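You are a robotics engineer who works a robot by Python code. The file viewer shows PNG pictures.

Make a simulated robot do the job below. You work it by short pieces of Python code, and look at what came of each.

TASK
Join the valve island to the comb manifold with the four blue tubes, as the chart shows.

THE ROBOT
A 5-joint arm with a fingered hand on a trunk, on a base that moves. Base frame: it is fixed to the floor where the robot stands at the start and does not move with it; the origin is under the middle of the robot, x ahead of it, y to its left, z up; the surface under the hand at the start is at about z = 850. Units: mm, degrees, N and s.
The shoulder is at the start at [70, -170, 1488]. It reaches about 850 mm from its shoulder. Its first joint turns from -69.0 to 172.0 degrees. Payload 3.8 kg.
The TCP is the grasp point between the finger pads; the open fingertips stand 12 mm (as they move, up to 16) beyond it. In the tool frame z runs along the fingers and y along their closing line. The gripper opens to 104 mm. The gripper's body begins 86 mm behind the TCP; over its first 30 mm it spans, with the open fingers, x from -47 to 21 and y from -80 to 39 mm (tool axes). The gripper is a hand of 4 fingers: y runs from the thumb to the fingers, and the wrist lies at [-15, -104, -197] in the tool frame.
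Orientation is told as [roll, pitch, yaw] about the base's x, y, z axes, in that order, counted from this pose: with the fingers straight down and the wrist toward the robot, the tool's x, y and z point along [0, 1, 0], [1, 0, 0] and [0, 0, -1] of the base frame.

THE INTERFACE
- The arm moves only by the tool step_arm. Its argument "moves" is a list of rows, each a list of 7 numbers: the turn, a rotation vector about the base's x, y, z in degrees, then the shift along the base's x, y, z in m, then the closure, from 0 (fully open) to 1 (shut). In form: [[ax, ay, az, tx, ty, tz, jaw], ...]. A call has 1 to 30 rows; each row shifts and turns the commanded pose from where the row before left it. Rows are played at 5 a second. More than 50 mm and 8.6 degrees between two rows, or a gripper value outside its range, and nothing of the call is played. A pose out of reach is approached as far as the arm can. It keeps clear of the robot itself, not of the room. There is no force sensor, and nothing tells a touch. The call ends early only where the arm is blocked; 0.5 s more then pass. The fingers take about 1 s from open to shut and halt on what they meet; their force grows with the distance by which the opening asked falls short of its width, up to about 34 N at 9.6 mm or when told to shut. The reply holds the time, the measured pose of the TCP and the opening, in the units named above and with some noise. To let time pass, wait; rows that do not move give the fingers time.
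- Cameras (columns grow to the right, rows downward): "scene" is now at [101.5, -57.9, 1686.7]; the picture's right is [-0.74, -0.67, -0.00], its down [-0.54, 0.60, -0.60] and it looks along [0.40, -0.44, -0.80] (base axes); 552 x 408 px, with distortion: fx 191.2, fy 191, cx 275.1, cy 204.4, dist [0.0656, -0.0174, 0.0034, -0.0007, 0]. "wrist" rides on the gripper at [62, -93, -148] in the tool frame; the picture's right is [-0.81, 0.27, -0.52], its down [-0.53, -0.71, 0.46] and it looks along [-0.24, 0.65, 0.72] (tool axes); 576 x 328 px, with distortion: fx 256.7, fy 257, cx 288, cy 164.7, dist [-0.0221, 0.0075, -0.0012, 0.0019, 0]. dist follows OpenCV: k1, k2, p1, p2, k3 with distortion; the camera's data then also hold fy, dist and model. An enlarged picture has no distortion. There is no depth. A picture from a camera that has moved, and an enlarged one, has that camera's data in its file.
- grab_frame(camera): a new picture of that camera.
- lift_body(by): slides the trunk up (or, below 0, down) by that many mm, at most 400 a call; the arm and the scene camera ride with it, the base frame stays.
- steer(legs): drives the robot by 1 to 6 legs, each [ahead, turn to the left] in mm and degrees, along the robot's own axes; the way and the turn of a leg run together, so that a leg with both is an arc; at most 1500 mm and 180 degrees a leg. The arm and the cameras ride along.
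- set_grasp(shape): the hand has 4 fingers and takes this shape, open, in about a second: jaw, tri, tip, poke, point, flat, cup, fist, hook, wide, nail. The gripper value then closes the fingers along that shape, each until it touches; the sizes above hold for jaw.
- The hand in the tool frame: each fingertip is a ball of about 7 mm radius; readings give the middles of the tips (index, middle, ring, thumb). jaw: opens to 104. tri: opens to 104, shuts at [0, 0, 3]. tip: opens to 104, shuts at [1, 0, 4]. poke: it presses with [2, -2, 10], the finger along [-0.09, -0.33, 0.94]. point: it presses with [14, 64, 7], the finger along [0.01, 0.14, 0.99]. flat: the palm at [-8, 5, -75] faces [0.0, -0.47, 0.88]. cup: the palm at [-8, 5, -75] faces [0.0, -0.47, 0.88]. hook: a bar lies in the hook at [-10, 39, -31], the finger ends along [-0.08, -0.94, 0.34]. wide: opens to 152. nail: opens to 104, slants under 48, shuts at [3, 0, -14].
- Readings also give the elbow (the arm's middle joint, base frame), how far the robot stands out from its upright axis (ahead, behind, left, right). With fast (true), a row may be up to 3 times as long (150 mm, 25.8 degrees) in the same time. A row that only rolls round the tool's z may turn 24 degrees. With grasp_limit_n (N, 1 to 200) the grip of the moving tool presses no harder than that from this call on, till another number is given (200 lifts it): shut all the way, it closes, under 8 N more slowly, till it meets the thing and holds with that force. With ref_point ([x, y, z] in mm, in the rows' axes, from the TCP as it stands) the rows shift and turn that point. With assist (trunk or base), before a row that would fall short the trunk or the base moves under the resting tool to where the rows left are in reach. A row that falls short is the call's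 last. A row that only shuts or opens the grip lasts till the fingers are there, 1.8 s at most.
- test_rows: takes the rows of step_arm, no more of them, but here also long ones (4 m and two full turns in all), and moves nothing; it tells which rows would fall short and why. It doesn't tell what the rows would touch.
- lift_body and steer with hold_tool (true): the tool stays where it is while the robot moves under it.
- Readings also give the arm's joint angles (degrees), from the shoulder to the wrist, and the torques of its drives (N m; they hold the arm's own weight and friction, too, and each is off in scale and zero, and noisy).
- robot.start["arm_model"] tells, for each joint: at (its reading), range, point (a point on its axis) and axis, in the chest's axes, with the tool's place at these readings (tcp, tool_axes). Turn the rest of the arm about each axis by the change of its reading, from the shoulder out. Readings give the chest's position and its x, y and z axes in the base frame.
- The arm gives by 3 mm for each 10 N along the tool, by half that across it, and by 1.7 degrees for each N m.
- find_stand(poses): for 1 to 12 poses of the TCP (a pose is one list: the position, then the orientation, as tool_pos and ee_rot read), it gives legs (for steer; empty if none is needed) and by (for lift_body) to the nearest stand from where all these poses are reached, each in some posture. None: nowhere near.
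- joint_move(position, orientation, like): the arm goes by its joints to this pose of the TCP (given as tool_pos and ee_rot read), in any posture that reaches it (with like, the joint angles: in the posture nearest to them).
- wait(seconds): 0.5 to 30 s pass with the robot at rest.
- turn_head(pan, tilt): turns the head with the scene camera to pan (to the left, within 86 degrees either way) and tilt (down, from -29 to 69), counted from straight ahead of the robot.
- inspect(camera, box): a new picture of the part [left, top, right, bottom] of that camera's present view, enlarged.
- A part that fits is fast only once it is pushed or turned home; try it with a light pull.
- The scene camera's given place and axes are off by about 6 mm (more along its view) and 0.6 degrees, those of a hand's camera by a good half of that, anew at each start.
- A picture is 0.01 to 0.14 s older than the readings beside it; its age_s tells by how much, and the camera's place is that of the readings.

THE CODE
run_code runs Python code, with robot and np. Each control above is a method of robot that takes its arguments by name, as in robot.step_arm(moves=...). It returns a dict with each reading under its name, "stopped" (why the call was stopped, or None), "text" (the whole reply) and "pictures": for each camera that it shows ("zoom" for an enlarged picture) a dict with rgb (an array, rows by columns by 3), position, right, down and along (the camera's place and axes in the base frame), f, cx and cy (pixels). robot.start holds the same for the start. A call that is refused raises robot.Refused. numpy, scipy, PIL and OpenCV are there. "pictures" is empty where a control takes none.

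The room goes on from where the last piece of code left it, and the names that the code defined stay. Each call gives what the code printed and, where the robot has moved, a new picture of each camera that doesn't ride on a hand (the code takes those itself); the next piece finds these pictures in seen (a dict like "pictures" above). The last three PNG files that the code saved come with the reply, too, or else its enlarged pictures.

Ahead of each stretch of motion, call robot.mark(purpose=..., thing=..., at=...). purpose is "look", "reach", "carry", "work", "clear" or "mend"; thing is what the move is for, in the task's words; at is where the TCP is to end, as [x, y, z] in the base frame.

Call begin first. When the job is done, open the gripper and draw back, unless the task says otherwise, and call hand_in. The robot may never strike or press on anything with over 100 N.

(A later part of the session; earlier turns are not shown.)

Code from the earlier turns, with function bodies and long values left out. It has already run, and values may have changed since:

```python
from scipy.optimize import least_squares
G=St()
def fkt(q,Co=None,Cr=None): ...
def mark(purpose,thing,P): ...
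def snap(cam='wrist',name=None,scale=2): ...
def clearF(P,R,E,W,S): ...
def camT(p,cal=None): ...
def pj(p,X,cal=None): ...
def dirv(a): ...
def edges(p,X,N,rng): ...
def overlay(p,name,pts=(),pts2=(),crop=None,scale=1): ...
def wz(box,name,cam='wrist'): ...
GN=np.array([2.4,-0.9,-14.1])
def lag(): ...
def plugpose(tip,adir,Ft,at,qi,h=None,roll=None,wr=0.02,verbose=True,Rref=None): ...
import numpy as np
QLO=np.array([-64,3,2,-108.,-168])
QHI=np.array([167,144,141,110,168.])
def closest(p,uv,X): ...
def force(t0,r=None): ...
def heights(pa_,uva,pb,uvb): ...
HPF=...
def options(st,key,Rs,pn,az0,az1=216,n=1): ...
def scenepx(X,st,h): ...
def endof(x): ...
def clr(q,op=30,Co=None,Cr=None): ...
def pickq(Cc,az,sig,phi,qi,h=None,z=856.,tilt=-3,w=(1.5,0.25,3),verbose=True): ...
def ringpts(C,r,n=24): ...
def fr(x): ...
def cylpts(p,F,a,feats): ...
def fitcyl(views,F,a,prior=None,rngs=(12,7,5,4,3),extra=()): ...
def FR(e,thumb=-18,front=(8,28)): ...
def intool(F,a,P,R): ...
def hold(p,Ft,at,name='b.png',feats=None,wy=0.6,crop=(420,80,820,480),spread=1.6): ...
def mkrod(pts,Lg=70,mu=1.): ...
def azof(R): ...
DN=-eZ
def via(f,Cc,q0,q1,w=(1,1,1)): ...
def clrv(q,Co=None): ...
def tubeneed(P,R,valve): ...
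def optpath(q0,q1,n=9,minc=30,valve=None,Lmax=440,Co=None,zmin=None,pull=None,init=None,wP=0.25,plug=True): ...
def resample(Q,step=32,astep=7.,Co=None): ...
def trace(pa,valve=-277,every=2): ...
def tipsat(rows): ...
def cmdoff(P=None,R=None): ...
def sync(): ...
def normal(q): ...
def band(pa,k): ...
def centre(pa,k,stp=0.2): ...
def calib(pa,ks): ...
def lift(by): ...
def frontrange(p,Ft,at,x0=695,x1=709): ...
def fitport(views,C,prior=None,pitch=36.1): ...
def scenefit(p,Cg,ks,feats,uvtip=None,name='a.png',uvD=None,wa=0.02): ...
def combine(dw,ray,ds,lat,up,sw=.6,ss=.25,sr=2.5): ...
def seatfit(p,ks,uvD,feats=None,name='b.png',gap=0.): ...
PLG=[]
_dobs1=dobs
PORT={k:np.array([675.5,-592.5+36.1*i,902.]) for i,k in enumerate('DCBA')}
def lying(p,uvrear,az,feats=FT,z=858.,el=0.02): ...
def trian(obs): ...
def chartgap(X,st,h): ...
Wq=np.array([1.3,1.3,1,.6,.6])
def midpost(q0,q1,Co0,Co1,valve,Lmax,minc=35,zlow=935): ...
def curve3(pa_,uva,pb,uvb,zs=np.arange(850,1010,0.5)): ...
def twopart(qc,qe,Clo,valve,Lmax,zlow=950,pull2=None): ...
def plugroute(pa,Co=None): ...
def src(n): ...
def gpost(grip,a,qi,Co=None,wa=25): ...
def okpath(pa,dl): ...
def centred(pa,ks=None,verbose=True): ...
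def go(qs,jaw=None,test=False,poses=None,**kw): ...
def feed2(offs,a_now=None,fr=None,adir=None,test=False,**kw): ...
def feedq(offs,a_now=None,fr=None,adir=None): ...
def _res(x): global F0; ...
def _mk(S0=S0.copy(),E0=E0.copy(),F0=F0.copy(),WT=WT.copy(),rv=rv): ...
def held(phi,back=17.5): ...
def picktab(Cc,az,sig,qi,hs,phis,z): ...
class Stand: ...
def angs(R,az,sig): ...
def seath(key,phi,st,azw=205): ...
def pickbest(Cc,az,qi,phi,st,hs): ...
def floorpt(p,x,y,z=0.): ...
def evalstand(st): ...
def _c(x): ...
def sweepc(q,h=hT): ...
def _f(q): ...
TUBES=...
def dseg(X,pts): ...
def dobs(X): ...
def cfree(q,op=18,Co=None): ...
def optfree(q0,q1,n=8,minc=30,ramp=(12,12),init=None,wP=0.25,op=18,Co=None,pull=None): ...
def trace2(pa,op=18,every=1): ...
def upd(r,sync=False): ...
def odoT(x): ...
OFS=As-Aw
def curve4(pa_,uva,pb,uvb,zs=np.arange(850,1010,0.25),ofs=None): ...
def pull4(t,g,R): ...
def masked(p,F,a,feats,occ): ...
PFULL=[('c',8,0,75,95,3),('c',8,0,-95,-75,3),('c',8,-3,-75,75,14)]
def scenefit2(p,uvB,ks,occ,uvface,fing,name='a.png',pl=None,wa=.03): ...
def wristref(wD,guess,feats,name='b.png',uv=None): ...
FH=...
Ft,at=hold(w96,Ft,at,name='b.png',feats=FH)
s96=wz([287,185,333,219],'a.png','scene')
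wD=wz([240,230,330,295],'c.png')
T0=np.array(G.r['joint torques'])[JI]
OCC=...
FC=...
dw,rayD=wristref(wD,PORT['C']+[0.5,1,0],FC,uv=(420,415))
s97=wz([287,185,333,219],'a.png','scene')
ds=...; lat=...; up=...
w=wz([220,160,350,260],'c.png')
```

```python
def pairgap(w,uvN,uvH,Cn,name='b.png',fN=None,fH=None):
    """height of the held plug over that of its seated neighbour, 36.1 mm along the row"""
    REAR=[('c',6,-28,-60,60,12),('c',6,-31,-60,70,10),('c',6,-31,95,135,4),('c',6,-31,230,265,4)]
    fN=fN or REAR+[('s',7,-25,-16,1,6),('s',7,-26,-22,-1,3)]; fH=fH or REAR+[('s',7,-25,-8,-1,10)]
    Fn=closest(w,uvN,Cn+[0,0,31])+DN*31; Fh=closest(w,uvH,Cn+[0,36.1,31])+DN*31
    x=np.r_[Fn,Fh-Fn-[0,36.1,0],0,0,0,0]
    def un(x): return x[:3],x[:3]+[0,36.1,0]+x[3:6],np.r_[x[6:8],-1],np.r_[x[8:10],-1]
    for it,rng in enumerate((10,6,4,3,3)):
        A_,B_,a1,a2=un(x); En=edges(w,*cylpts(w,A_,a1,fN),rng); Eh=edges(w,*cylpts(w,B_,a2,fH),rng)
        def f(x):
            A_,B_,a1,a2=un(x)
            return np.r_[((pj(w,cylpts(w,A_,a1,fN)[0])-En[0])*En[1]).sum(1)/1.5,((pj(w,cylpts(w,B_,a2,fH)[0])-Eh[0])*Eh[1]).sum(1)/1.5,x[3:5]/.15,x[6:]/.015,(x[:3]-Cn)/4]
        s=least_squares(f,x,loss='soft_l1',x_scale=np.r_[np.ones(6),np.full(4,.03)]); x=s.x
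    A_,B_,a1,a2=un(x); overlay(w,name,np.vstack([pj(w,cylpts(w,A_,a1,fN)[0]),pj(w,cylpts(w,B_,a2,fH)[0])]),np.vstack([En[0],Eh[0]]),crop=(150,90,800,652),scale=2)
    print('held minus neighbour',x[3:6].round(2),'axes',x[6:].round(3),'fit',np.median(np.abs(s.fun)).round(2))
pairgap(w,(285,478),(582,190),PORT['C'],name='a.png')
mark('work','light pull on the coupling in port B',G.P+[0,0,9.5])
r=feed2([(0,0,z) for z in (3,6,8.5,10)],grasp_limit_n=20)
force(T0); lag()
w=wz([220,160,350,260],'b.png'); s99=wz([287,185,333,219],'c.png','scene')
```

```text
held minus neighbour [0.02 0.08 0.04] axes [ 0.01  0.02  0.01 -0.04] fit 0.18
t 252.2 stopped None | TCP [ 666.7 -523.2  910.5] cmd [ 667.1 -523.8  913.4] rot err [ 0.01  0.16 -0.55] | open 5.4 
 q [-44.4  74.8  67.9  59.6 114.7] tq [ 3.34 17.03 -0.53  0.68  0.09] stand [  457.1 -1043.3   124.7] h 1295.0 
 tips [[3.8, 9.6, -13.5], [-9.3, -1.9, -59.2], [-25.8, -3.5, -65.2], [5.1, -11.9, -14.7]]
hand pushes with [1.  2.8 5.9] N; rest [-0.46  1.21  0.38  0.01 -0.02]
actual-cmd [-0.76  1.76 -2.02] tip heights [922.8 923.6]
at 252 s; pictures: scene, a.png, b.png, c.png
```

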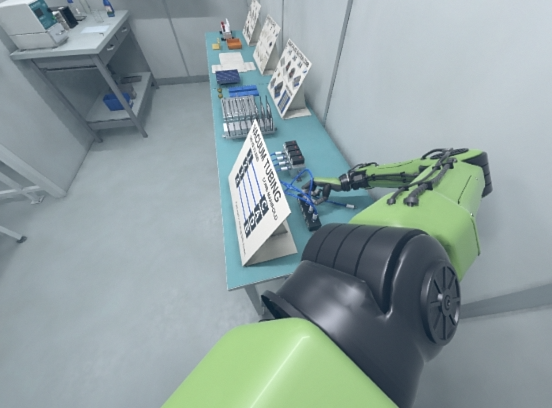

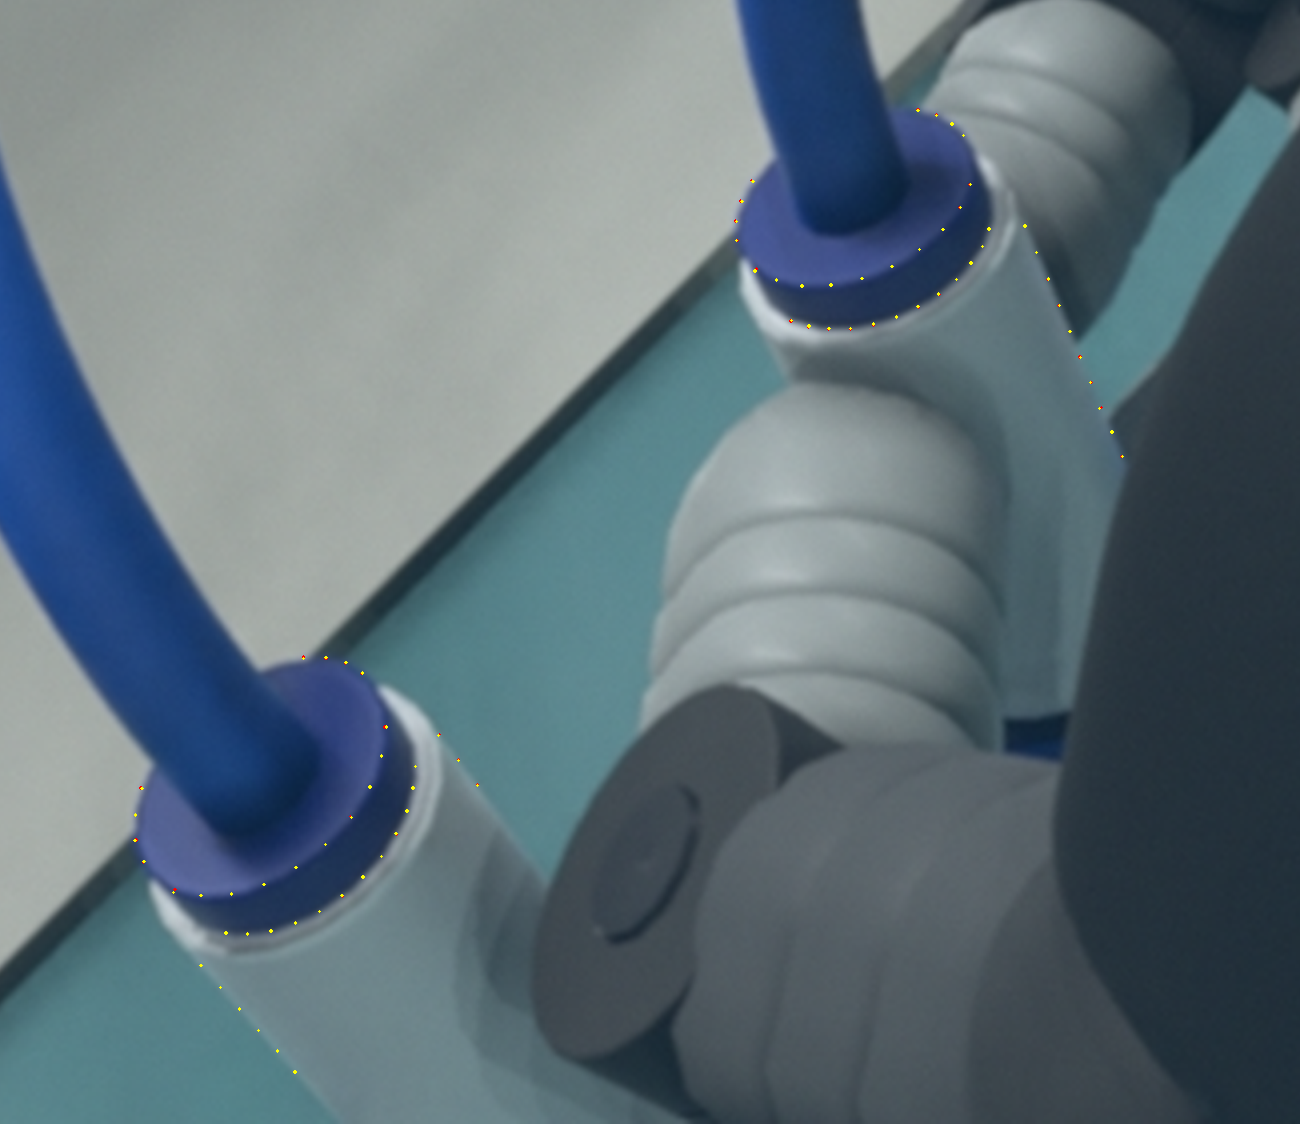

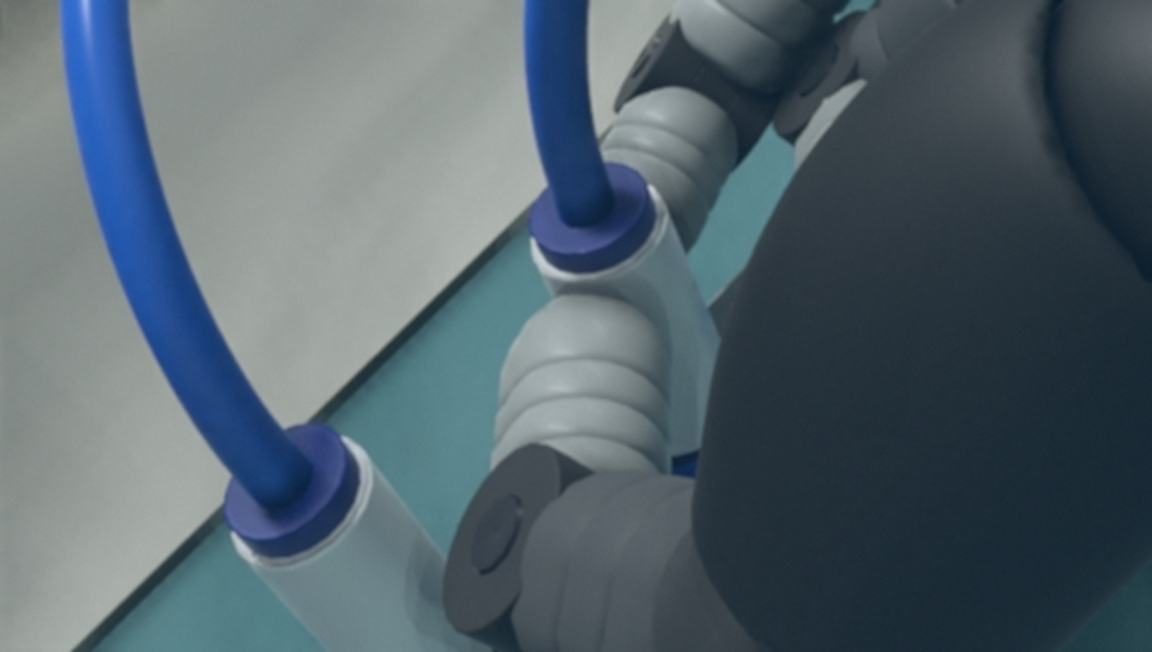

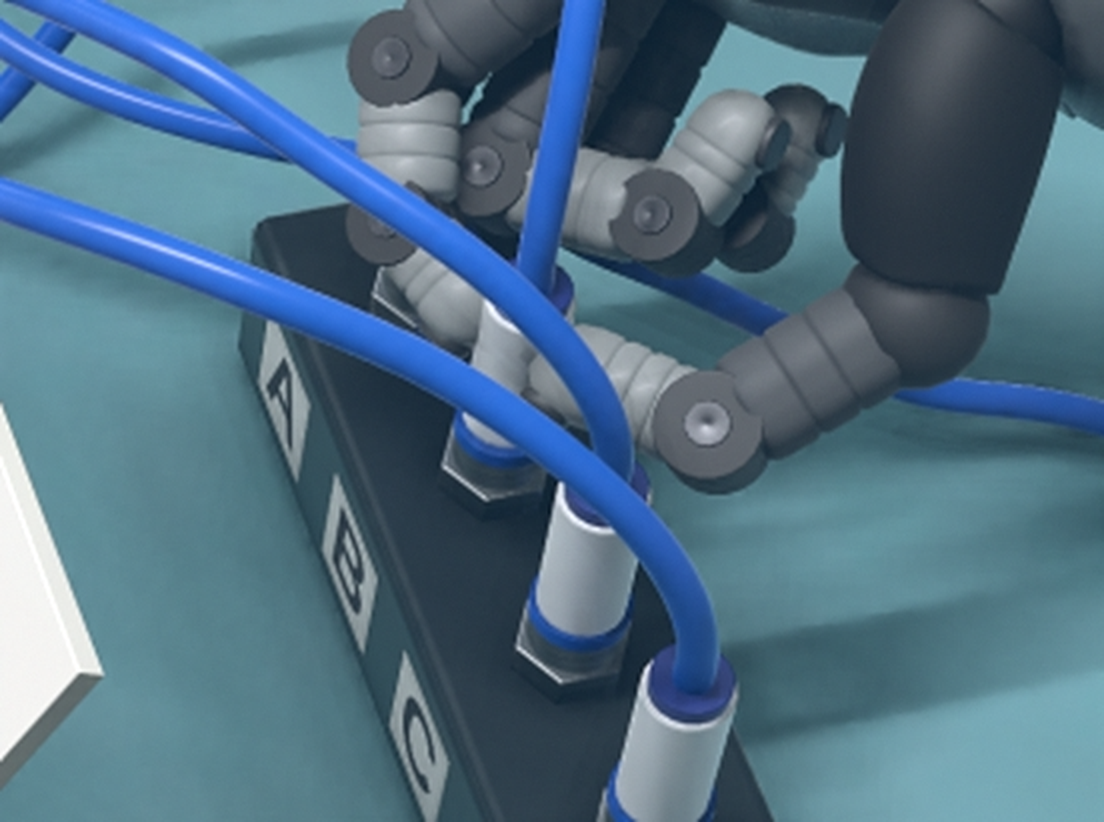

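```python
pairgap(w,(290,480),(590,210),PORT['C'],name=None if False else 'c.png')
PLG.append(PORT['B'].copy())
s100=wz([330,190,370,220],'a.png','scene'); s101=wz([268,150,368,225],'b.png','scene')
```

```text
held minus neighbour [ 0.03  0.06 -0.22] axes [ 0.01  0.02 -0.03 -0.03] fit 0.2
at 252 s; pictures: c.png, a.png, b.png
```

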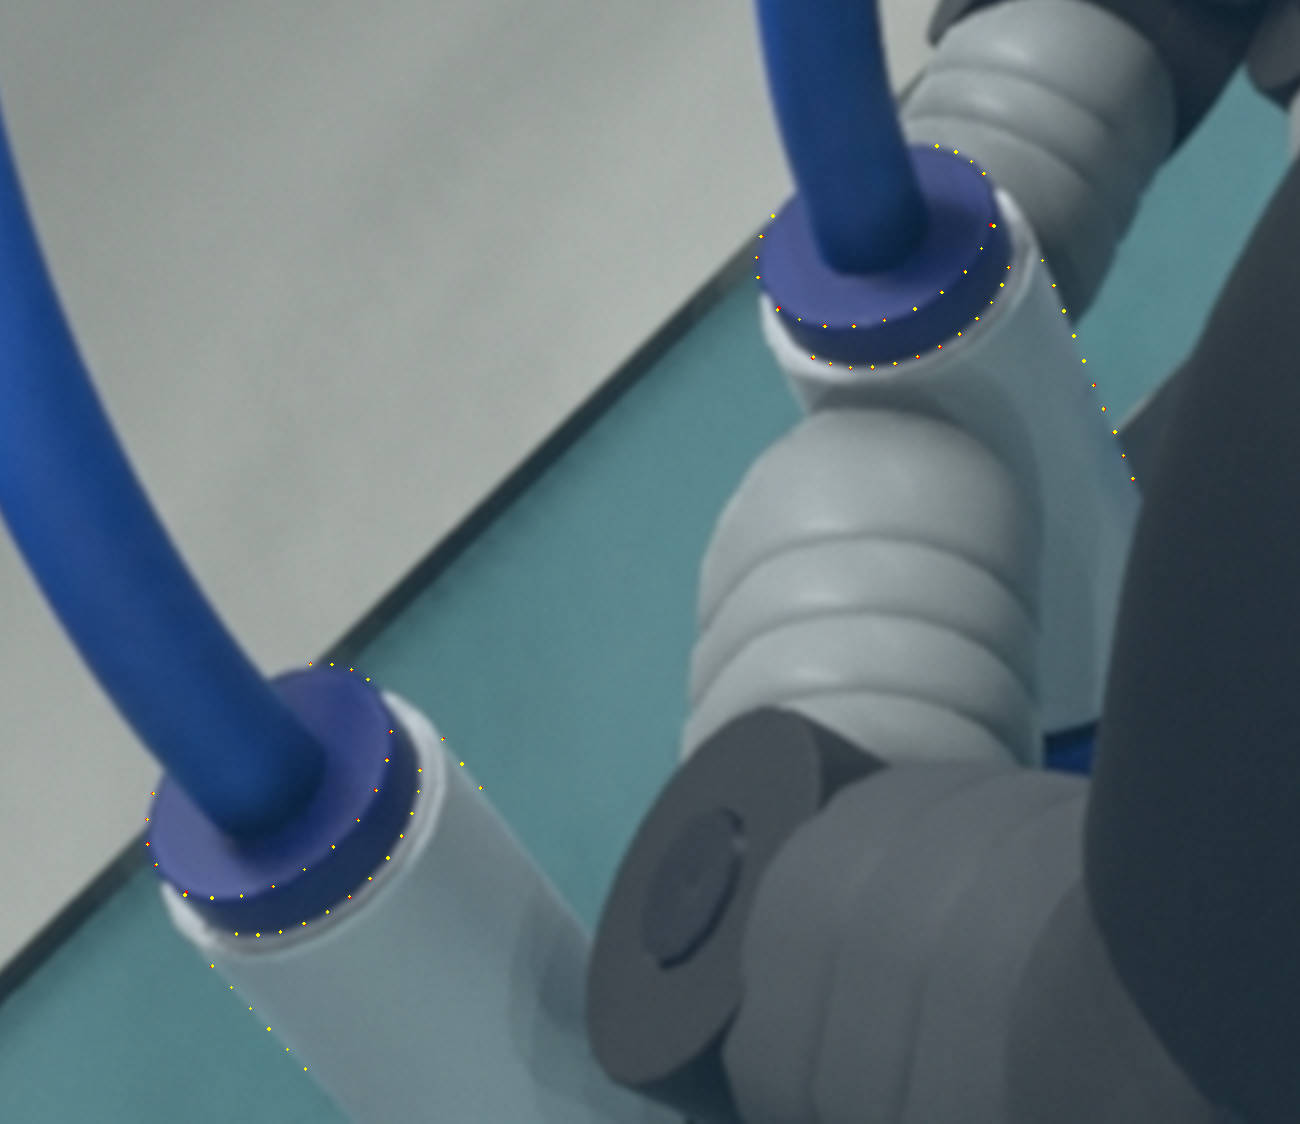

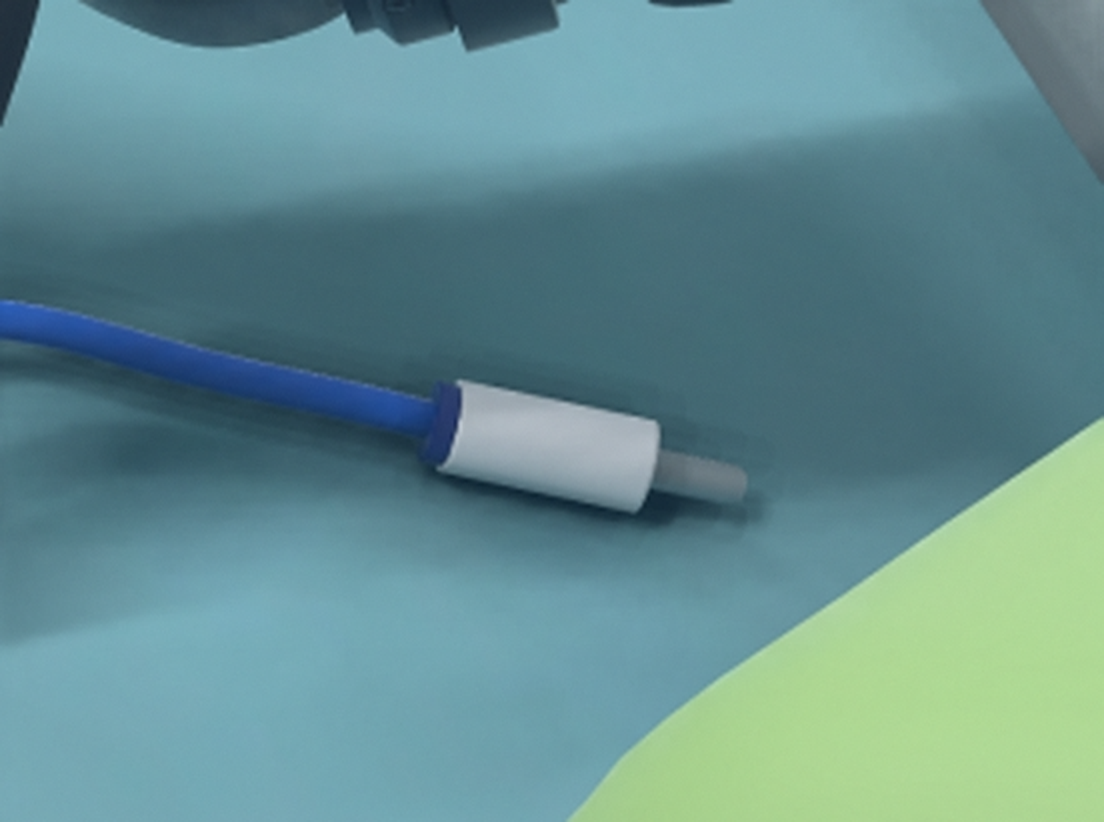

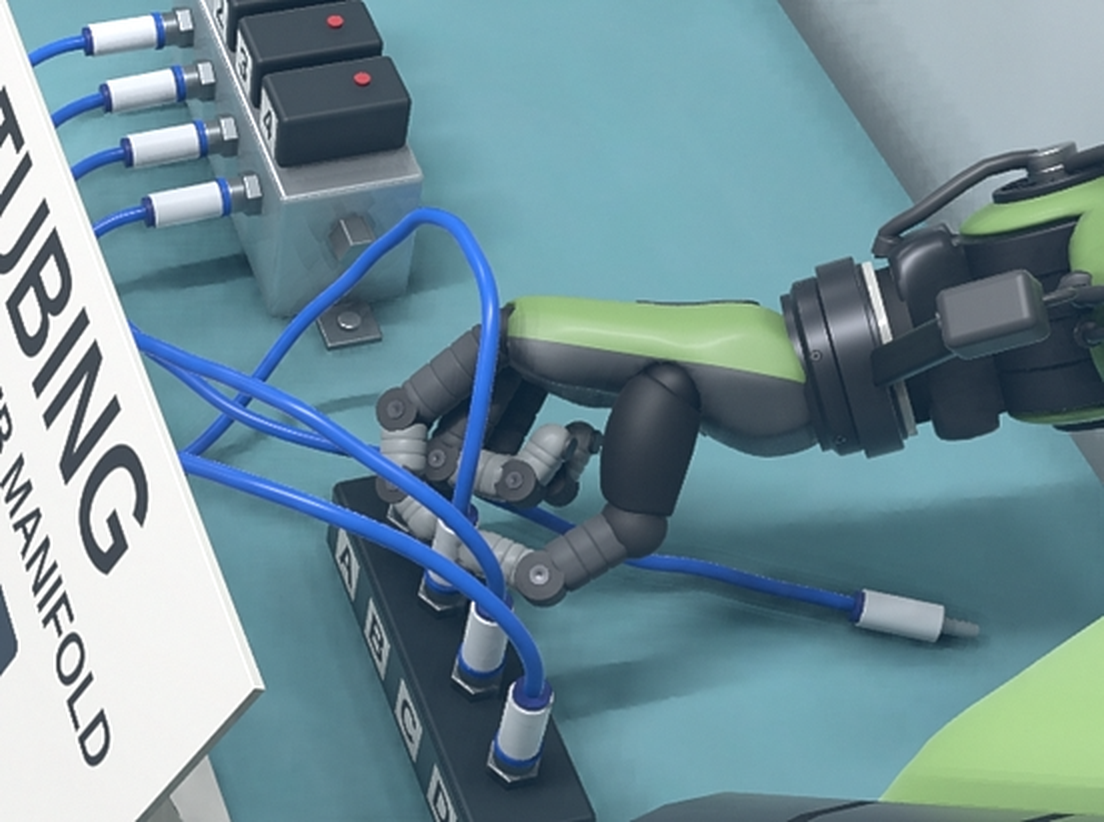

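```python
pW=snap('wrist','a.png')
s100['rs']=0.7
F,a,az2l,ov=lying(s100,(447,422),-35,feats=[('s',7,-26,-2,1,10),('s',7,-26,-2,-1,10),('c',7,-28,-60,60,10),('c',7,0,-60,60,8)],z=859.3)
F2l=F+(s100['state']['P']-G.P)-OFS; print('t2 face, reading frame',F2l,az2l); overlay(s100,'b.png',*ov,crop=(350,300,850,600),scale=2)
```

```text
face [ 856.7 -553.5  859.7] az -29.2 el 0.6 fit 0.16 | in commanded frame [ 857.5 -555.3  861.8]
t2 face, reading frame [ 861.25 -553.08  858.  ] -29.194051301196872
at 252 s; pictures: a.png, b.png
```

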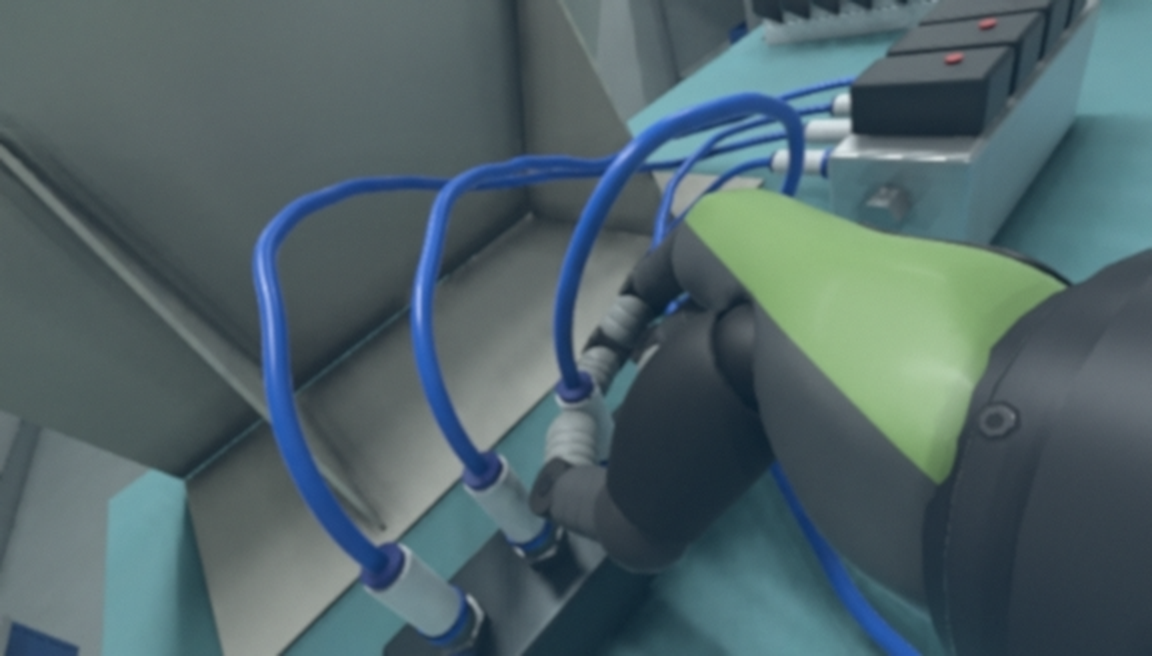

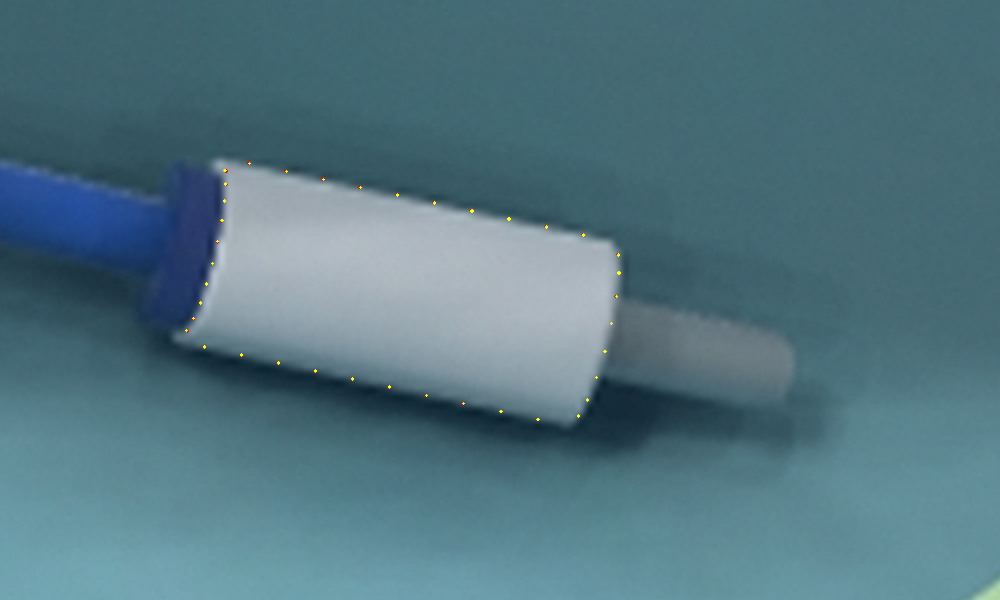

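```python
def tri_curve(pa_,uva,pb,uvb,ofs,t=(40,420)):
    uvb=np.array(uvb,float); sb=np.linspace(0,len(uvb)-1,900); Bc=np.stack([np.interp(sb,np.arange(len(uvb)),uvb[:,i]) for i in (0,1)],1); oc,_=camT(pa_)
    for uv in uva:
        d_=closest(pa_,uv,np.array([660,-500,950.]))-oc; d_/=np.linalg.norm(d_); X=oc+np.arange(*t,0.5)[:,None]*d_
        Y=pj(pb,X+ofs); D=np.linalg.norm(Y[:,None]-Bc[None],axis=2); d=D.min(1); ks=[k for k in range(1,len(d)-1) if d[k]<=d[k-1] and d[k]<d[k+1] and d[k]<6]; print(uv,[(X[k].round(0).tolist(),round(sb[D[k].argmin()],1)) for k in ks])
t4s=[(460,510),(470,460),(485,390),(490,320),(480,265),(455,225),(425,215),(395,237),(350,277),(300,320),(265,370),(235,410),(195,450)]
print('t4'); tri_curve(pW,[(568,360),(565,300),(580,240),(610,185),(650,140),(700,115),(750,102),(785,115),(797,150),(790,190)],s101,t4s,OFS)
print('t1'); tri_curve(pW,[(462,445),(432,380),(424,300),(438,220),(462,182),(500,170),(560,163),(620,165)],s101,[(490,600),(492,565),(470,528),(420,490),(350,448),(280,402),(210,370),(135,335)],OFS)
print('t3'); tri_curve(pW,[(360,548),(305,470),(278,390),(266,280),(275,228),(320,200),(380,183),(440,184)],s101,[(535,690),(527,645),(500,610),(450,572),(380,535),(300,502),(190,464)],OFS)
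```

```text
t4
(568, 360) [([678.0, -515.0, 945.0], np.float64(0.6))]
(565, 300) [([681.0, -509.0, 964.0], np.float64(1.4))]
(580, 240) [([685.0, -500.0, 979.0], np.float64(2.2)), ([615.0, -457.0, 936.0], np.float64(10.9))]
(610, 185) [([689.0, -488.0, 988.0], np.float64(2.8)), ([636.0, -448.0, 960.0], np.float64(9.2))]
(650, 140) [([691.0, -474.0, 993.0], np.float64(3.6)), ([657.0, -442.0, 975.0], np.float64(8.0))]
(700, 115) [([694.0, -458.0, 991.0], np.float64(4.2)), ([673.0, -434.0, 980.0], np.float64(7.1))]
(750, 102) [([695.0, -439.0, 986.0], np.float64(4.9)), ([686.0, -426.0, 980.0], np.float64(6.3))]
(785, 115) [([699.0, -429.0, 977.0], np.float64(5.0)), ([691.0, -417.0, 971.0], np.float64(6.2))]
(797, 150) [([704.0, -433.0, 969.0], np.float64(4.4)), ([687.0, -406.0, 954.0], np.float64(7.0))]
(790, 190) [([707.0, -442.0, 962.0], np.float64(3.7)), ([678.0, -399.0, 934.0], np.float64(7.8))]
t1
(462, 445) [([674.0, -553.0, 944.0], np.float64(0.7))]
(432, 380) [([666.0, -548.0, 962.0], np.float64(1.9))]
(424, 300) [([649.0, -534.0, 974.0], np.float64(3.1))]
(438, 220) [([625.0, -511.0, 982.0], np.float64(4.4))]
(462, 182) [([608.0, -490.0, 982.0], np.float64(5.4))]
(500, 170) [([595.0, -468.0, 974.0], np.float64(6.2))]
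(560, 163) []
(620, 165) []
t3
(360, 548) [([675.0, -588.0, 942.0], np.float64(0.6))]
(305, 470) [([665.0, -584.0, 964.0], np.float64(1.7))]
(278, 390) [([651.0, -577.0, 979.0], np.float64(2.7))]
(266, 280) [([622.0, -562.0, 994.0], np.float64(4.2))]
(275, 228) [([602.0, -551.0, 1000.0], np.float64(5.1))]
(320, 200) [([581.0, -531.0, 996.0], np.float64(5.8))]
(380, 183) []
(440, 184) []
at 252 s; pictures: none, as the robot has not moved
```

```python
TUBES[:]=[np.array([(675.8,-556,930),(674,-553,944),(666,-548,962),(649,-534,974),(625,-511,982),(608,-490,982),(595,-468,974),(575,-400,935)]),
 np.array([(675.8,-592,930),(675,-588,942),(665,-584,964),(651,-577,979),(622,-562,994),(602,-551,1000),(581,-531,996),(560,-480,960)]),
 np.array([(676,-520,930),(678,-515,945),(681,-509,964),(685,-500,979),(689,-488,988),(691,-474,993),(694,-458,991),(695,-439,986),(691,-417,971),(687,-406,954),(678,-399,934),(650,-395,905),(620,-398,880)])]
def dobs(X):
    d=_dobs1(X)
    for c in PLG: d[...,7]=np.minimum(d[...,7],np.hypot(np.maximum(np.linalg.norm(X[...,:2]-c[:2],axis=-1)-7,0),np.maximum(X[...,2]-934,0)))
    for tb in TUBES: d[...,7]=np.minimum(d[...,7],dseg(X,tb)-3.5)
    return d
a2l=dirv(az2l); Cc2=F2l-a2l*18.5
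for h in (1380,1395,1410,1425,1440):
  for yaw in (0,8):
    print('t2',h,yaw,end=' '); q=pickq(Cc2,az2l+yaw,-1,22,np.array([-33,50,83,-62,83.]),h=h,z=856.2,w=(1.5,.15,2))
    P,R,E,W,S=fkt(q,np.r_[G.Co[:2],h]); dd=clearF(P,R,E,W,S); print('      cam',(P+R@HPF[11]).round(0),[(i,int(dd[i].argmin()),int(dd[i].min())) for i in range(len(dd)) if dd[i].min()<35 and dd[i].argmin()!=4])
for phi in (15,22,30):
    Fh,ah=held(phi,18.5)
    for h in (1215,1235,1255):
        q=plugpose(PORT['A']+[0,0,-13.5],DN,Fh,ah,G.q,h=h,verbose=False); Co=np.r_[G.Co[:2],h]; P,R,E,W,S=fkt(q,Co); dd=clearF(P,R,E,W,S)
        print(phi,h,q.round(0),round(azof(R)),chartgap(PORT['A'],G.st,h),[(i,int(dd[i].argmin()),int(dd[i].min())) for i in range(len(dd)) if dd[i].min()<25])
```

```text
t2 1380 0 q [-31.7  51.5  88.3 -73.2  76.1] miss 0.0 tilt,phi,yaw [-3.2 31.3 -0. ] clear [-4.1 23.   7. ]
      cam [ 682. -573.  940.] [(11, 7, 32), (23, 7, -4)]
t2 1380 8 q [-40.8  56.7  91.2 -60.4  83.3] miss 0.0 tilt,phi,yaw [-3.2 24.9 -0. ] clear [ 8.1 23.   7. ]
      cam [ 698. -600.  954.] [(23, 7, 8)]
t2 1395 0 q [-32.5  50.8  86.2 -67.3  79. ] miss 0.0 tilt,phi,yaw [-3.2 27.  -0. ] clear [-2. 23.  7.]
      cam [ 688. -577.  949.] [(23, 7, -2)]
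t2 1395 8 q [-41.4  55.9  88.1 -52.8  86.4] miss 0.0 tilt,phi,yaw [-2.7 19.6  0. ] clear [21. 25.  4.]
      cam [ 707. -603.  965.] [(23, 7, 21)]
t2 1410 0 q [-33.3  50.2  83.8 -60.4  82.3] miss 0.0 tilt,phi,yaw [-3.  22.1 -0. ] clear [ 6.4 23.   7. ]
      cam [ 696. -582.  960.] [(23, 7, 6)]
t2 1410 8 q [-39.9  54.   84.5 -47.6  86. ] miss 0.0 tilt,phi,yaw [-2.  16.6  0.1] clear [21. 25.  4.]
      cam [ 713. -604.  972.] [(23, 7, 29)]
t2 1425 0 q [-33.7  49.4  80.7 -53.2  85.1] miss 0.0 tilt,phi,yaw [-2.6 17.2  0. ] clear [17.9 23.   7. ]
      cam [ 705. -586.  970.] [(23, 7, 17)]
t2 1425 8 q [-38.1  51.9  80.6 -42.8  85. ] miss 0.0 tilt,phi,yaw [-1.4 14.   0.2] clear [20.9 25.   4. ]
      cam [ 719. -605.  977.] []
t2 1440 0 q [-32.8  48.   76.9 -47.2  85.8] miss 0.0 tilt,phi,yaw [-1.9 13.7  0.1] clear [21.4 25.   4. ]
      cam [ 712. -589.  977.] [(23, 7, 27)]
t2 1440 8 q [-36.1  49.9  76.4 -37.6  84. ] miss 0.0 tilt,phi,yaw [-0.9 11.4  0.2] clear [20.9 25.   4. ]
      cam [ 725. -607.  982.] []
15 1215 [-32.  73.  58.  76. 136.] 206 58.7 [(16, 6, 17), (18, 6, 23), (20, 7, 7), (22, 7, 23), (26, 6, 9)]
15 1235 [-32.  70.  59.  73. 135.] 202 63.5 [(16, 6, 18), (18, 6, 24), (20, 7, 4), (22, 7, 23), (26, 6, 9)]
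15 1255 [-32.  67.  59.  70. 134.] 198 67.7 [(16, 6, 19), (18, 6, 24), (20, 7, 2), (22, 7, 24), (26, 6, 10)]
22 1215 [-36.  78.  60.  74. 132.] 210 58.7 [(16, 6, 22), (17, 7, 19), (20, 7, 9), (26, 6, 15)]
22 1235 [-36.  75.  61.  71. 131.] 206 63.5 [(16, 6, 23), (17, 7, 21), (20, 7, 6), (26, 6, 14)]
22 1255 [-36.  72.  61.  67. 130.] 202 67.7 [(16, 6, 24), (17, 7, 24), (20, 7, 4), (26, 6, 14)]
30 1215 [-41.  83.  62.  73. 126.] 216 58.7 [(17, 7, 10), (20, 7, 12), (21, 7, 24), (26, 6, 21)]
30 1235 [-40.  80.  63.  68. 126.] 211 63.5 [(17, 7, 12), (20, 7, 9), (26, 6, 20)]
30 1255 [-40.  77.  64.  64. 126.] 207 67.7 [(17, 7, 15), (20, 7, 6), (26, 6, 20)]
at 252 s; pictures: none, as the robot has not moved
```

```python
h2=1395.; Chi=np.r_[G.Co[:2],h2]
qg2=pickq(Cc2,az2l+6,-1,21,np.array([-39,54,87,-56,84.]),h=h2,z=856.2,w=(1.5,.15,2))
qpre2=pickq(Cc2,az2l+6,-1,25,qg2,h=h2,z=894,w=(1.5,.15,2))
TUBES.append(np.array([(640,-425,895),(690,-452,890),(720,-470,875),(760,-497,858),(860,-552,858.)]))
back=dirv(azof(G.R)+180)
qrel=feedq([(0,0,-2.5)])[0]
qa=feedq([back*5+[0,0,-2],back*13+[0,0,-1],back*22+[0,1,2]])
Pp_=fkt(qpre2,Chi)[0]
def _f(q):
    cs_=[cfree(q,20,np.r_[G.Co[:2],h]) for h in (G.hfix,(G.hfix+h2)/2,h2)]
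    return np.r_[(q-qa[-1])*Wq,(q-qpre2)*Wq*.8,np.concatenate([np.maximum(35-c[0],0)*4 for c in cs_]),(cs_[0][1]-fkt(qa[-1])[0])*.3,(cs_[2][1]-Pp_)*.3]
qX=least_squares(_f,(qa[-1]+qpre2)/2,bounds=(QLO+2,QHI-2)).x
Qr=optfree(qa[-1],qX,n=5,minc=30,ramp=(7,15),op=19); par=resample(Qr,30,7.0)[1:]; trace2(qa+par,19)
Cs_=G.Co.copy(); G.Co=Chi
Qs=optfree(qX,qpre2,n=5,minc=30,ramp=(15,8),op=23); pas=resample(Qs,32,7.0); print(); trace2(pas,23); G.Co=Cs_
```

```text
q [-39.4  54.7  88.  -56.4  84.9] miss 0.0 tilt,phi,yaw [-3.  21.3 -0. ] clear [14. 23.  7.]
q [-36.6  55.7  93.9 -74.1  75.5] miss 0.0 tilt,phi,yaw [-3.2 34.2 -0. ] clear [-1.2 23.   7. ]
[ 681. -518.  921.] [-44.  75.  67.  60. 115.] az 207 clear [179, 148, 435, 45, 58, 111, 23, 0, 87]
[ 688. -514.  922.] [-44.  74.  66.  61. 116.] az 207 clear [178, 146, 433, 38, 59, 108, 26, 3, 94]
[ 696. -508.  925.] [-43.  75.  64.  62. 116.] az 206 clear [178, 143, 431, 30, 62, 106, 30, 9, 103]
[ 705. -489.  925.] [-44.  77.  63.  59. 114.] az 205 clear [178, 128, 413, 30, 66, 90, 30, 19, 113]
[ 716. -470.  922.] [-44.  79.  63.  55. 112.] az 204 clear [178, 115, 398, 30, 68, 78, 29, 22, 126]
[ 728. -454.  917.] [-45.  80.  62.  50. 110.] az 201 clear [178, 107, 385, 30, 68, 63, 33, 27, 141]
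[ 741. -441.  908.] [-45.  81.  62.  45. 107.] az 197 clear [179, 103, 376, 30, 64, 51, 44, 31, 157]
[ 754. -433.  895.] [-45.  80.  63.  39. 104.] az 192 clear [179, 105, 373, 31, 54, 48, 58, 34, 173]
[ 766. -429.  882.] [-45.  79.  64.  33. 101.] az 187 clear [179, 110, 373, 33, 45, 51, 70, 33, 186]
[ 773. -428.  874.] [-45.  78.  64.  30.  99.] az 183 clear [179, 115, 374, 34, 37, 55, 77, 34, 193]
[ 775. -427.  872.] [-45.  78.  64.  29.  98.] az 181 clear [179, 116, 374, 35, 35, 56, 79, 34, 196]

[ 777. -427.  967.] [-45.  78.  65.  26.  98.] az 179 clear [244, 141, 375, 38, 129, 82, 108, 67, 197]
[ 781. -429.  953.] [-45.  77.  68.  20.  96.] az 172 clear [236, 139, 378, 47, 116, 78, 103, 72, 200]
[ 787. -433.  937.] [-45.  75.  71.  11.  94.] az 158 clear [226, 140, 383, 49, 100, 78, 100, 73, 201]
[ 794. -438.  923.] [-45.  73.  74.   2.  92.] az 130 clear [218, 145, 390, 47, 86, 83, 100, 65, 188]
[ 800. -444.  912.] [-45.  71.  77.  -7.  90.] az 83 clear [211, 151, 399, 46, 75, 89, 102, 53, 174]
[ 806. -452.  903.] [-44.  69.  80. -16.  88.] az 46 clear [205, 159, 408, 46, 66, 97, 105, 43, 163]
[ 813. -462.  896.] [-44.  67.  83. -25.  86.] az 27 clear [200, 169, 420, 46, 59, 108, 104, 34, 153]
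[ 819. -473.  892.] [-43.  65.  86. -34.  84.] az 15 clear [197, 181, 432, 46, 55, 121, 104, 26, 145]
[ 825. -486.  889.] [-42.  63.  88. -43.  82.] az 6 clear [193, 192, 447, 48, 53, 135, 93, 22, 138]
[ 831. -501.  888.] [-41.  61.  90. -52.  80.] az 358 clear [186, 203, 462, 50, 52, 147, 84, 21, 133]
[ 837. -517.  889.] [-39.  59.  92. -61.  78.] az 351 clear [173, 215, 478, 53, 54, 160, 77, 11, 128]
[ 842. -531.  892.] [-38.  57.  93. -68.  77.] az 346 clear [163, 226, 491, 57, 55, 172, 71, 4, 124]
[ 844. -541.  893.] [-37.  56.  94. -73.  76.] az 343 clear [157, 233, 498, 59, 56, 179, 68, 0, 123]
[ 845. -544.  894.] [-37.  56.  94. -74.  76.] az 342 clear [155, 235, 501, 60, 56, 181, 67, -1, 122]
at 252 s; pictures: none, as the robot has not moved
```

```python
T2L=TUBES.pop()
for h in (1395,1410):
  for yaw in (6,10,14,18):
    out=[]
    for z_ in (892,878,866,856.2):
        q=pickq(Cc2,az2l+yaw,-1,22,qg2,h=h,z=z_,w=(1.5,.15,2),verbose=False); Co=np.r_[G.Co[:2],h]; P,R,E,W,S=fkt(q,Co); dd=clearF(P,R,E,W,S); out.append((angs(R,az2l+yaw,-1).round(0).tolist()[:2],int(dd[:,7].min()),int(dd[:,3].min())))
    print(h,yaw,out)
```

```text
1395 6 [([-3.0, 34.0], 0, 59), ([-3.0, 29.0], 3, 59), ([-3.0, 25.0], 7, 58), ([-3.0, 22.0], 13, 57)]
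1395 10 [([-3.0, 30.0], 14, 49), ([-3.0, 25.0], 22, 46), ([-3.0, 20.0], 27, 46), ([-2.0, 19.0], 28, 49)]
1395 14 [([-3.0, 22.0], 42, 36), ([-2.0, 22.0], 38, 39), ([-2.0, 20.0], 37, 42), ([-1.0, 18.0], 37, 45)]
1395 18 [([-1.0, 24.0], 45, 36), ([-1.0, 22.0], 45, 38), ([-0.0, 20.0], 45, 40), ([-0.0, 18.0], 45, 43)]
1410 6 [([-3.0, 29.0], 10, 59), ([-3.0, 24.0], 16, 57), ([-3.0, 20.0], 22, 57), ([-2.0, 17.0], 24, 59)]
1410 10 [([-3.0, 24.0], 29, 46), ([-3.0, 20.0], 34, 47), ([-2.0, 18.0], 34, 50), ([-2.0, 16.0], 34, 54)]
1410 14 [([-2.0, 21.0], 44, 40), ([-1.0, 19.0], 43, 43), ([-1.0, 17.0], 43, 47), ([-1.0, 15.0], 44, 50)]
1410 18 [([-1.0, 22.0], 51, 38), ([-0.0, 19.0], 51, 41), ([-0.0, 17.0], 52, 44), ([0.0, 15.0], 53, 47)]
at 252 s; pictures: none, as the robot has not moved
```

```python
qpre2=pickq(Cc2,az2l+13,-1,24,qg2,h=h2,z=894,w=(1.5,.15,2)); Pp_=fkt(qpre2,Chi)[0]
TUBES.append(T2L)
def _f(q):
    cs_=[cfree(q,20,np.r_[G.Co[:2],h]) for h in (G.hfix,(G.hfix+h2)/2,h2)]
    return np.r_[(q-qa[-1])*Wq,(q-qpre2)*Wq*.8,np.concatenate([np.maximum(35-c[0],0)*4 for c in cs_]),(cs_[0][1]-fkt(qa[-1])[0])*.3,(cs_[2][1]-Pp_)*.3,max(0,902-(cs_[0][1]+cs_[0][2]@GN)[2])*4]
qX=least_squares(_f,(qa[-1]+qpre2)/2,bounds=(QLO+2,QHI-2)).x
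Qr=optfree(qa[-1],qX,n=4,minc=30,ramp=(7,15),op=19); par=resample(Qr,28,7.0)[1:]; trace2(qa+par,19)
Cs_=G.Co.copy(); G.Co=Chi
Qs=optfree(qX,qpre2,n=5,minc=30,ramp=(15,8),op=23); pas=resample(Qs,32,7.0); print(); trace2(pas,23); G.Co=Cs_
pa=[qrel,qrel]+qa+par; ps=centred(pa,ks=[0,2,4,6,8,len(pa)-1])
```

```text
q [-47.   62.7  96.2 -61.   86.3] miss 0.0 tilt,phi,yaw [-3.2 27.2 -0. ] clear [29.4 23.   7. ]
[ 681. -518.  921.] [-44.  75.  67.  60. 115.] az 207 clear [179, 148, 435, 45, 58, 111, 23, 0, 87]
[ 688. -514.  922.] [-44.  74.  66.  61. 116.] az 207 clear [178, 146, 433, 38, 59, 108, 26, 3, 94]
[ 696. -508.  925.] [-43.  75.  64.  62. 116.] az 206 clear [178, 143, 431, 30, 62, 106, 30, 9, 103]
[ 679. -488.  926.] [-41.  74.  66.  56. 117.] az 202 clear [177, 122, 410, 50, 64, 87, 30, 5, 88]
[ 659. -470.  926.] [-39.  74.  70.  50. 118.] az 198 clear [176, 105, 391, 54, 65, 72, 29, -3, 71]
[ 637. -456.  922.] [-37.  73.  74.  41. 119.] az 193 clear [171, 91, 377, 55, 62, 61, 25, -3, 56]
[ 618. -437.  926.] [-35.  72.  78.  33. 120.] az 189 clear [154, 77, 360, 57, 68, 49, 32, -13, 44]
[ 609. -427.  920.] [-34.  72.  82.  24. 120.] az 184 clear [151, 67, 350, 58, 63, 42, 33, -16, 37]
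[ 609. -425.  904.] [-34.  70.  85.  15. 119.] az 179 clear [144, 59, 349, 57, 48, 43, 27, -14, 34]
[ 611. -418.  896.] [-33.  69.  87.   8. 120.] az 174 clear [136, 51, 343, 58, 42, 39, 23, -15, 34]
[ 612. -413.  894.] [-33.  68.  88.   3. 120.] az 171 clear [130, 46, 339, 58, 41, 34, 22, -15, 36]
[ 613. -411.  893.] [-33.  68.  88.   2. 120.] az 170 clear [128, 45, 337, 59, 40, 33, 21, -15, 36]

[ 617. -407.  993.] [-33.  69.  88.   1. 120.] az 169 clear [103, 105, 334, 59, 142, 73, 103, 18, 42]
[ 630. -395.  996.] [-33.  70.  88.  -3. 118.] az 165 clear [103, 102, 322, 59, 148, 68, 103, 26, 58]
[ 648. -380. 1000.] [-33.  73.  88.  -8. 116.] az 158 clear [103, 99, 309, 59, 158, 61, 109, 34, 80]
[ 666. -367. 1004.] [-33.  74.  88. -13. 114.] az 148 clear [103, 99, 299, 59, 166, 57, 116, 28, 102]
[ 686. -357. 1007.] [-34.  76.  88. -18. 111.] az 136 clear [105, 102, 293, 60, 169, 57, 123, 26, 123]
[ 707. -353. 1007.] [-34.  77.  88. -23. 109.] az 120 clear [106, 107, 294, 60, 168, 56, 124, 29, 134]
[ 728. -359.  999.] [-36.  77.  89. -29. 106.] az 101 clear [109, 113, 304, 59, 160, 51, 117, 31, 125]
[ 748. -374.  986.] [-37.  76.  90. -35. 103.] az 80 clear [115, 120, 323, 57, 146, 54, 105, 37, 114]
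[ 765. -392.  971.] [-39.  74.  91. -40. 100.] az 60 clear [123, 130, 345, 54, 132, 67, 96, 44, 105]
[ 780. -413.  958.] [-40.  73.  92. -44.  98.] az 43 clear [132, 144, 368, 52, 119, 82, 93, 51, 101]
[ 793. -435.  944.] [-42.  71.  93. -48.  95.] az 29 clear [142, 159, 392, 50, 106, 96, 95, 54, 101]
[ 806. -458.  932.] [-43.  70.  94. -51.  93.] az 18 clear [153, 174, 416, 47, 94, 112, 99, 45, 107]
[ 817. -482.  920.] [-44.  68.  95. -54.  91.] az 8 clear [165, 192, 442, 45, 83, 132, 106, 33, 116]
[ 829. -506.  909.] [-45.  66.  95. -57.  89.] az 0 clear [174, 210, 468, 43, 72, 154, 101, 27, 128]
[ 838. -527.  900.] [-46.  64.  96. -59.  88.] az 354 clear [177, 227, 489, 42, 64, 172, 91, 26, 140]
[ 843. -540.  896.] [-47.  63.  96. -61.  87.] az 351 clear [179, 237, 502, 41, 60, 183, 85, 24, 148]
[ 845. -544.  894.] [-47.  63.  96. -61.  86.] az 350 clear [180, 241, 506, 41, 58, 187, 83, 24, 150]
band centres [-0.45 -0.4  -0.25 -0.3  -0.5  -0.2 ] widths [1.4 1.2 1.2 1.2 1.1 1.1]
at 252 s; pictures: scene
```

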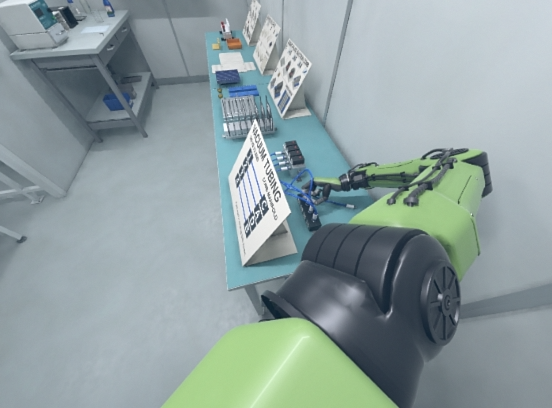

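```python
def _f(q):
    cs_=[cfree(q,20,np.r_[G.Co[:2],h]) for h in (G.hfix,(G.hfix+h2)/2,h2)]; g=cs_[0][1]+cs_[0][2]@GN
    return np.r_[(q-qa[-1])*Wq,(q-qpre2)*Wq*.8,np.concatenate([np.maximum(33-c[0],0)*4 for c in cs_]),(cs_[0][1]-fkt(qa[-1])[0])*.3,(cs_[2][1]-Pp_)*.3,max(0,905-g[2])*4,max(0,750-g[0])*4]
qX=least_squares(_f,np.array([-45,82,63,43,106.]),bounds=(QLO+2,QHI-2)).x
Qr=optfree(qa[-1],qX,n=4,minc=30,ramp=(7,15),op=19); par=resample(Qr,28,7.0)[1:]; trace2(qa+par,19)
Cs_=G.Co.copy(); G.Co=Chi
Qs=optfree(qX,qpre2,n=5,minc=30,ramp=(15,8),op=23); pas=resample(Qs,32,7.0); print(); trace2(pas,23); G.Co=Cs_
print([cfree(qX,19,np.r_[G.Co[:2],h])[0].min().round(0) for h in range(1295,1400,20)])
pa=[qrel,qrel]+qa+par; ps=centred(pa,ks=[0,2,4,6,8,len(pa)-1])
```

```text
[ 681. -518.  921.] [-44.  75.  67.  60. 115.] az 207 clear [179, 148, 435, 45, 58, 111, 23, 0, 87]
[ 688. -514.  922.] [-44.  74.  66.  61. 116.] az 207 clear [178, 146, 433, 38, 59, 108, 26, 3, 94]
[ 696. -508.  925.] [-43.  75.  64.  62. 116.] az 206 clear [178, 143, 431, 30, 62, 106, 30, 9, 103]
[ 706. -486.  925.] [-43.  77.  63.  58. 114.] az 204 clear [178, 126, 411, 30, 66, 89, 30, 19, 114]
[ 718. -466.  921.] [-44.  79.  62.  54. 112.] az 202 clear [178, 113, 394, 29, 68, 74, 29, 22, 129]
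[ 732. -453.  915.] [-45.  81.  62.  49. 109.] az 201 clear [179, 108, 385, 29, 67, 61, 35, 29, 145]
[ 742. -448.  909.] [-47.  83.  62.  46. 107.] az 203 clear [179, 107, 382, 31, 64, 57, 41, 30, 155]
[ 748. -446.  905.] [-49.  84.  63.  44. 106.] az 205 clear [179, 107, 381, 32, 62, 56, 46, 32, 161]
[ 750. -445.  904.] [-49.  84.  63.  43. 105.] az 206 clear [179, 107, 381, 33, 61, 55, 48, 33, 164]

[ 751. -444.  998.] [-49.  84.  64.  41. 105.] az 205 clear [218, 149, 381, 35, 156, 99, 114, 38, 165]
[ 757. -443.  982.] [-50.  83.  66.  34. 103.] az 202 clear [226, 142, 381, 42, 143, 91, 103, 43, 172]
[ 765. -443.  964.] [-50.  82.  69.  25. 102.] az 198 clear [231, 137, 383, 52, 128, 82, 94, 51, 180]
[ 773. -444.  948.] [-51.  80.  72.  16. 100.] az 193 clear [222, 137, 387, 53, 111, 79, 90, 60, 186]
[ 781. -447.  934.] [-51.  79.  75.   7.  98.] az 185 clear [213, 141, 392, 51, 98, 81, 90, 63, 190]
[ 789. -451.  923.] [-51.  78.  78.  -2.  97.] az 141 clear [206, 147, 400, 48, 87, 86, 92, 62, 182]
[ 798. -458.  915.] [-51.  76.  82. -11.  95.] az 32 clear [201, 156, 409, 46, 78, 95, 97, 52, 171]
[ 807. -467.  908.] [-51.  74.  85. -20.  93.] az 18 clear [197, 167, 421, 44, 72, 107, 104, 44, 163]
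[ 816. -479.  903.] [-50.  72.  88. -29.  92.] az 11 clear [194, 181, 435, 42, 67, 121, 107, 38, 157]
[ 824. -493.  900.] [-50.  70.  90. -38.  90.] az 5 clear [192, 197, 452, 41, 64, 138, 110, 34, 152]
[ 833. -511.  898.] [-49.  67.  93. -47.  89.] az 359 clear [192, 214, 471, 40, 61, 157, 100, 27, 150]
[ 840. -528.  895.] [-48.  65.  95. -55.  87.] az 354 clear [187, 228, 491, 40, 59, 173, 90, 23, 150]
[ 844. -540.  894.] [-47.  63.  96. -59.  87.] az 351 clear [182, 238, 503, 41, 58, 184, 85, 23, 150]
[ 845. -544.  894.] [-47.  63.  96. -61.  86.] az 350 clear [180, 241, 506, 41, 58, 187, 83, 24, 150]
[np.float64(33.0), np.float64(33.0), np.float64(33.0), np.float64(33.0), np.float64(33.0), np.float64(33.0)]
band centres [-0.45 -0.4  -0.25 -0.3  -0.5  -0.55] widths [1.4 1.2 1.2 1.2 1.1 1.4]
at 252 s; pictures: scene
```

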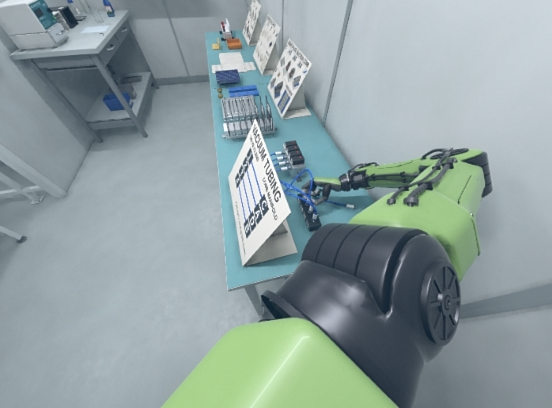

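```python
ps[1]=ps[0]
mark('clear','tube from valve 4, seated in port B',ps[-1][0])
r=go(pa,poses=ps,jaw=[1,0.83]+[0.83]*(len(pa)-2))
s102=wz([287,180,340,220],'a.png','scene'); pW2=snap('wrist','b.png')
if r is not None and not r['stopped'] and 'out of reach' not in r['text']:
    mark('reach','free end of the tube from valve 2',G.P+[0,0,100])
    r=lift(100)
    s103=wz([268,160,368,235],'c.png','scene')
```

```text
t 255.4 stopped None | TCP [ 745.2 -446.7  889.4] cmd [ 745.2 -447.7  891.5] rot err [ 0.23 -0.1  -0.17] | open 18.2 
 q [-48.8  83.7  62.8  42.7 104.6] tq [ 2.89 14.22 -2.02  0.17  0.01] stand [  457.  -1043.7   124.7] h 1295.0 
 tips [[3.5, 16.7, -14.2], [-8.6, -4.0, -47.8], [-24.5, -7.6, -55.9], [2.9, -16.6, -15.1]]
resync [ 0.85  0.53 -1.2 ]
t 257.1 stopped None | TCP [ 746.3 -446.7  990.1] cmd [ 746.  -447.2  990.3] rot err [ 0.1  -0.06  0.04] | open 18.2 
 q [-48.9  83.8  62.7  43.1 104.8] tq [ 4.04 14.59 -2.44  0.27  0.03] stand [  456.5 -1042.9   124.7] h 1395.0 
 tips [[3.5, 16.7, -14.2], [-8.6, -4.0, -47.8], [-24.5, -7.6, -55.9], [2.9, -16.6, -15.1]]
at 257 s; pictures: scene, a.png, b.png, c.png
```

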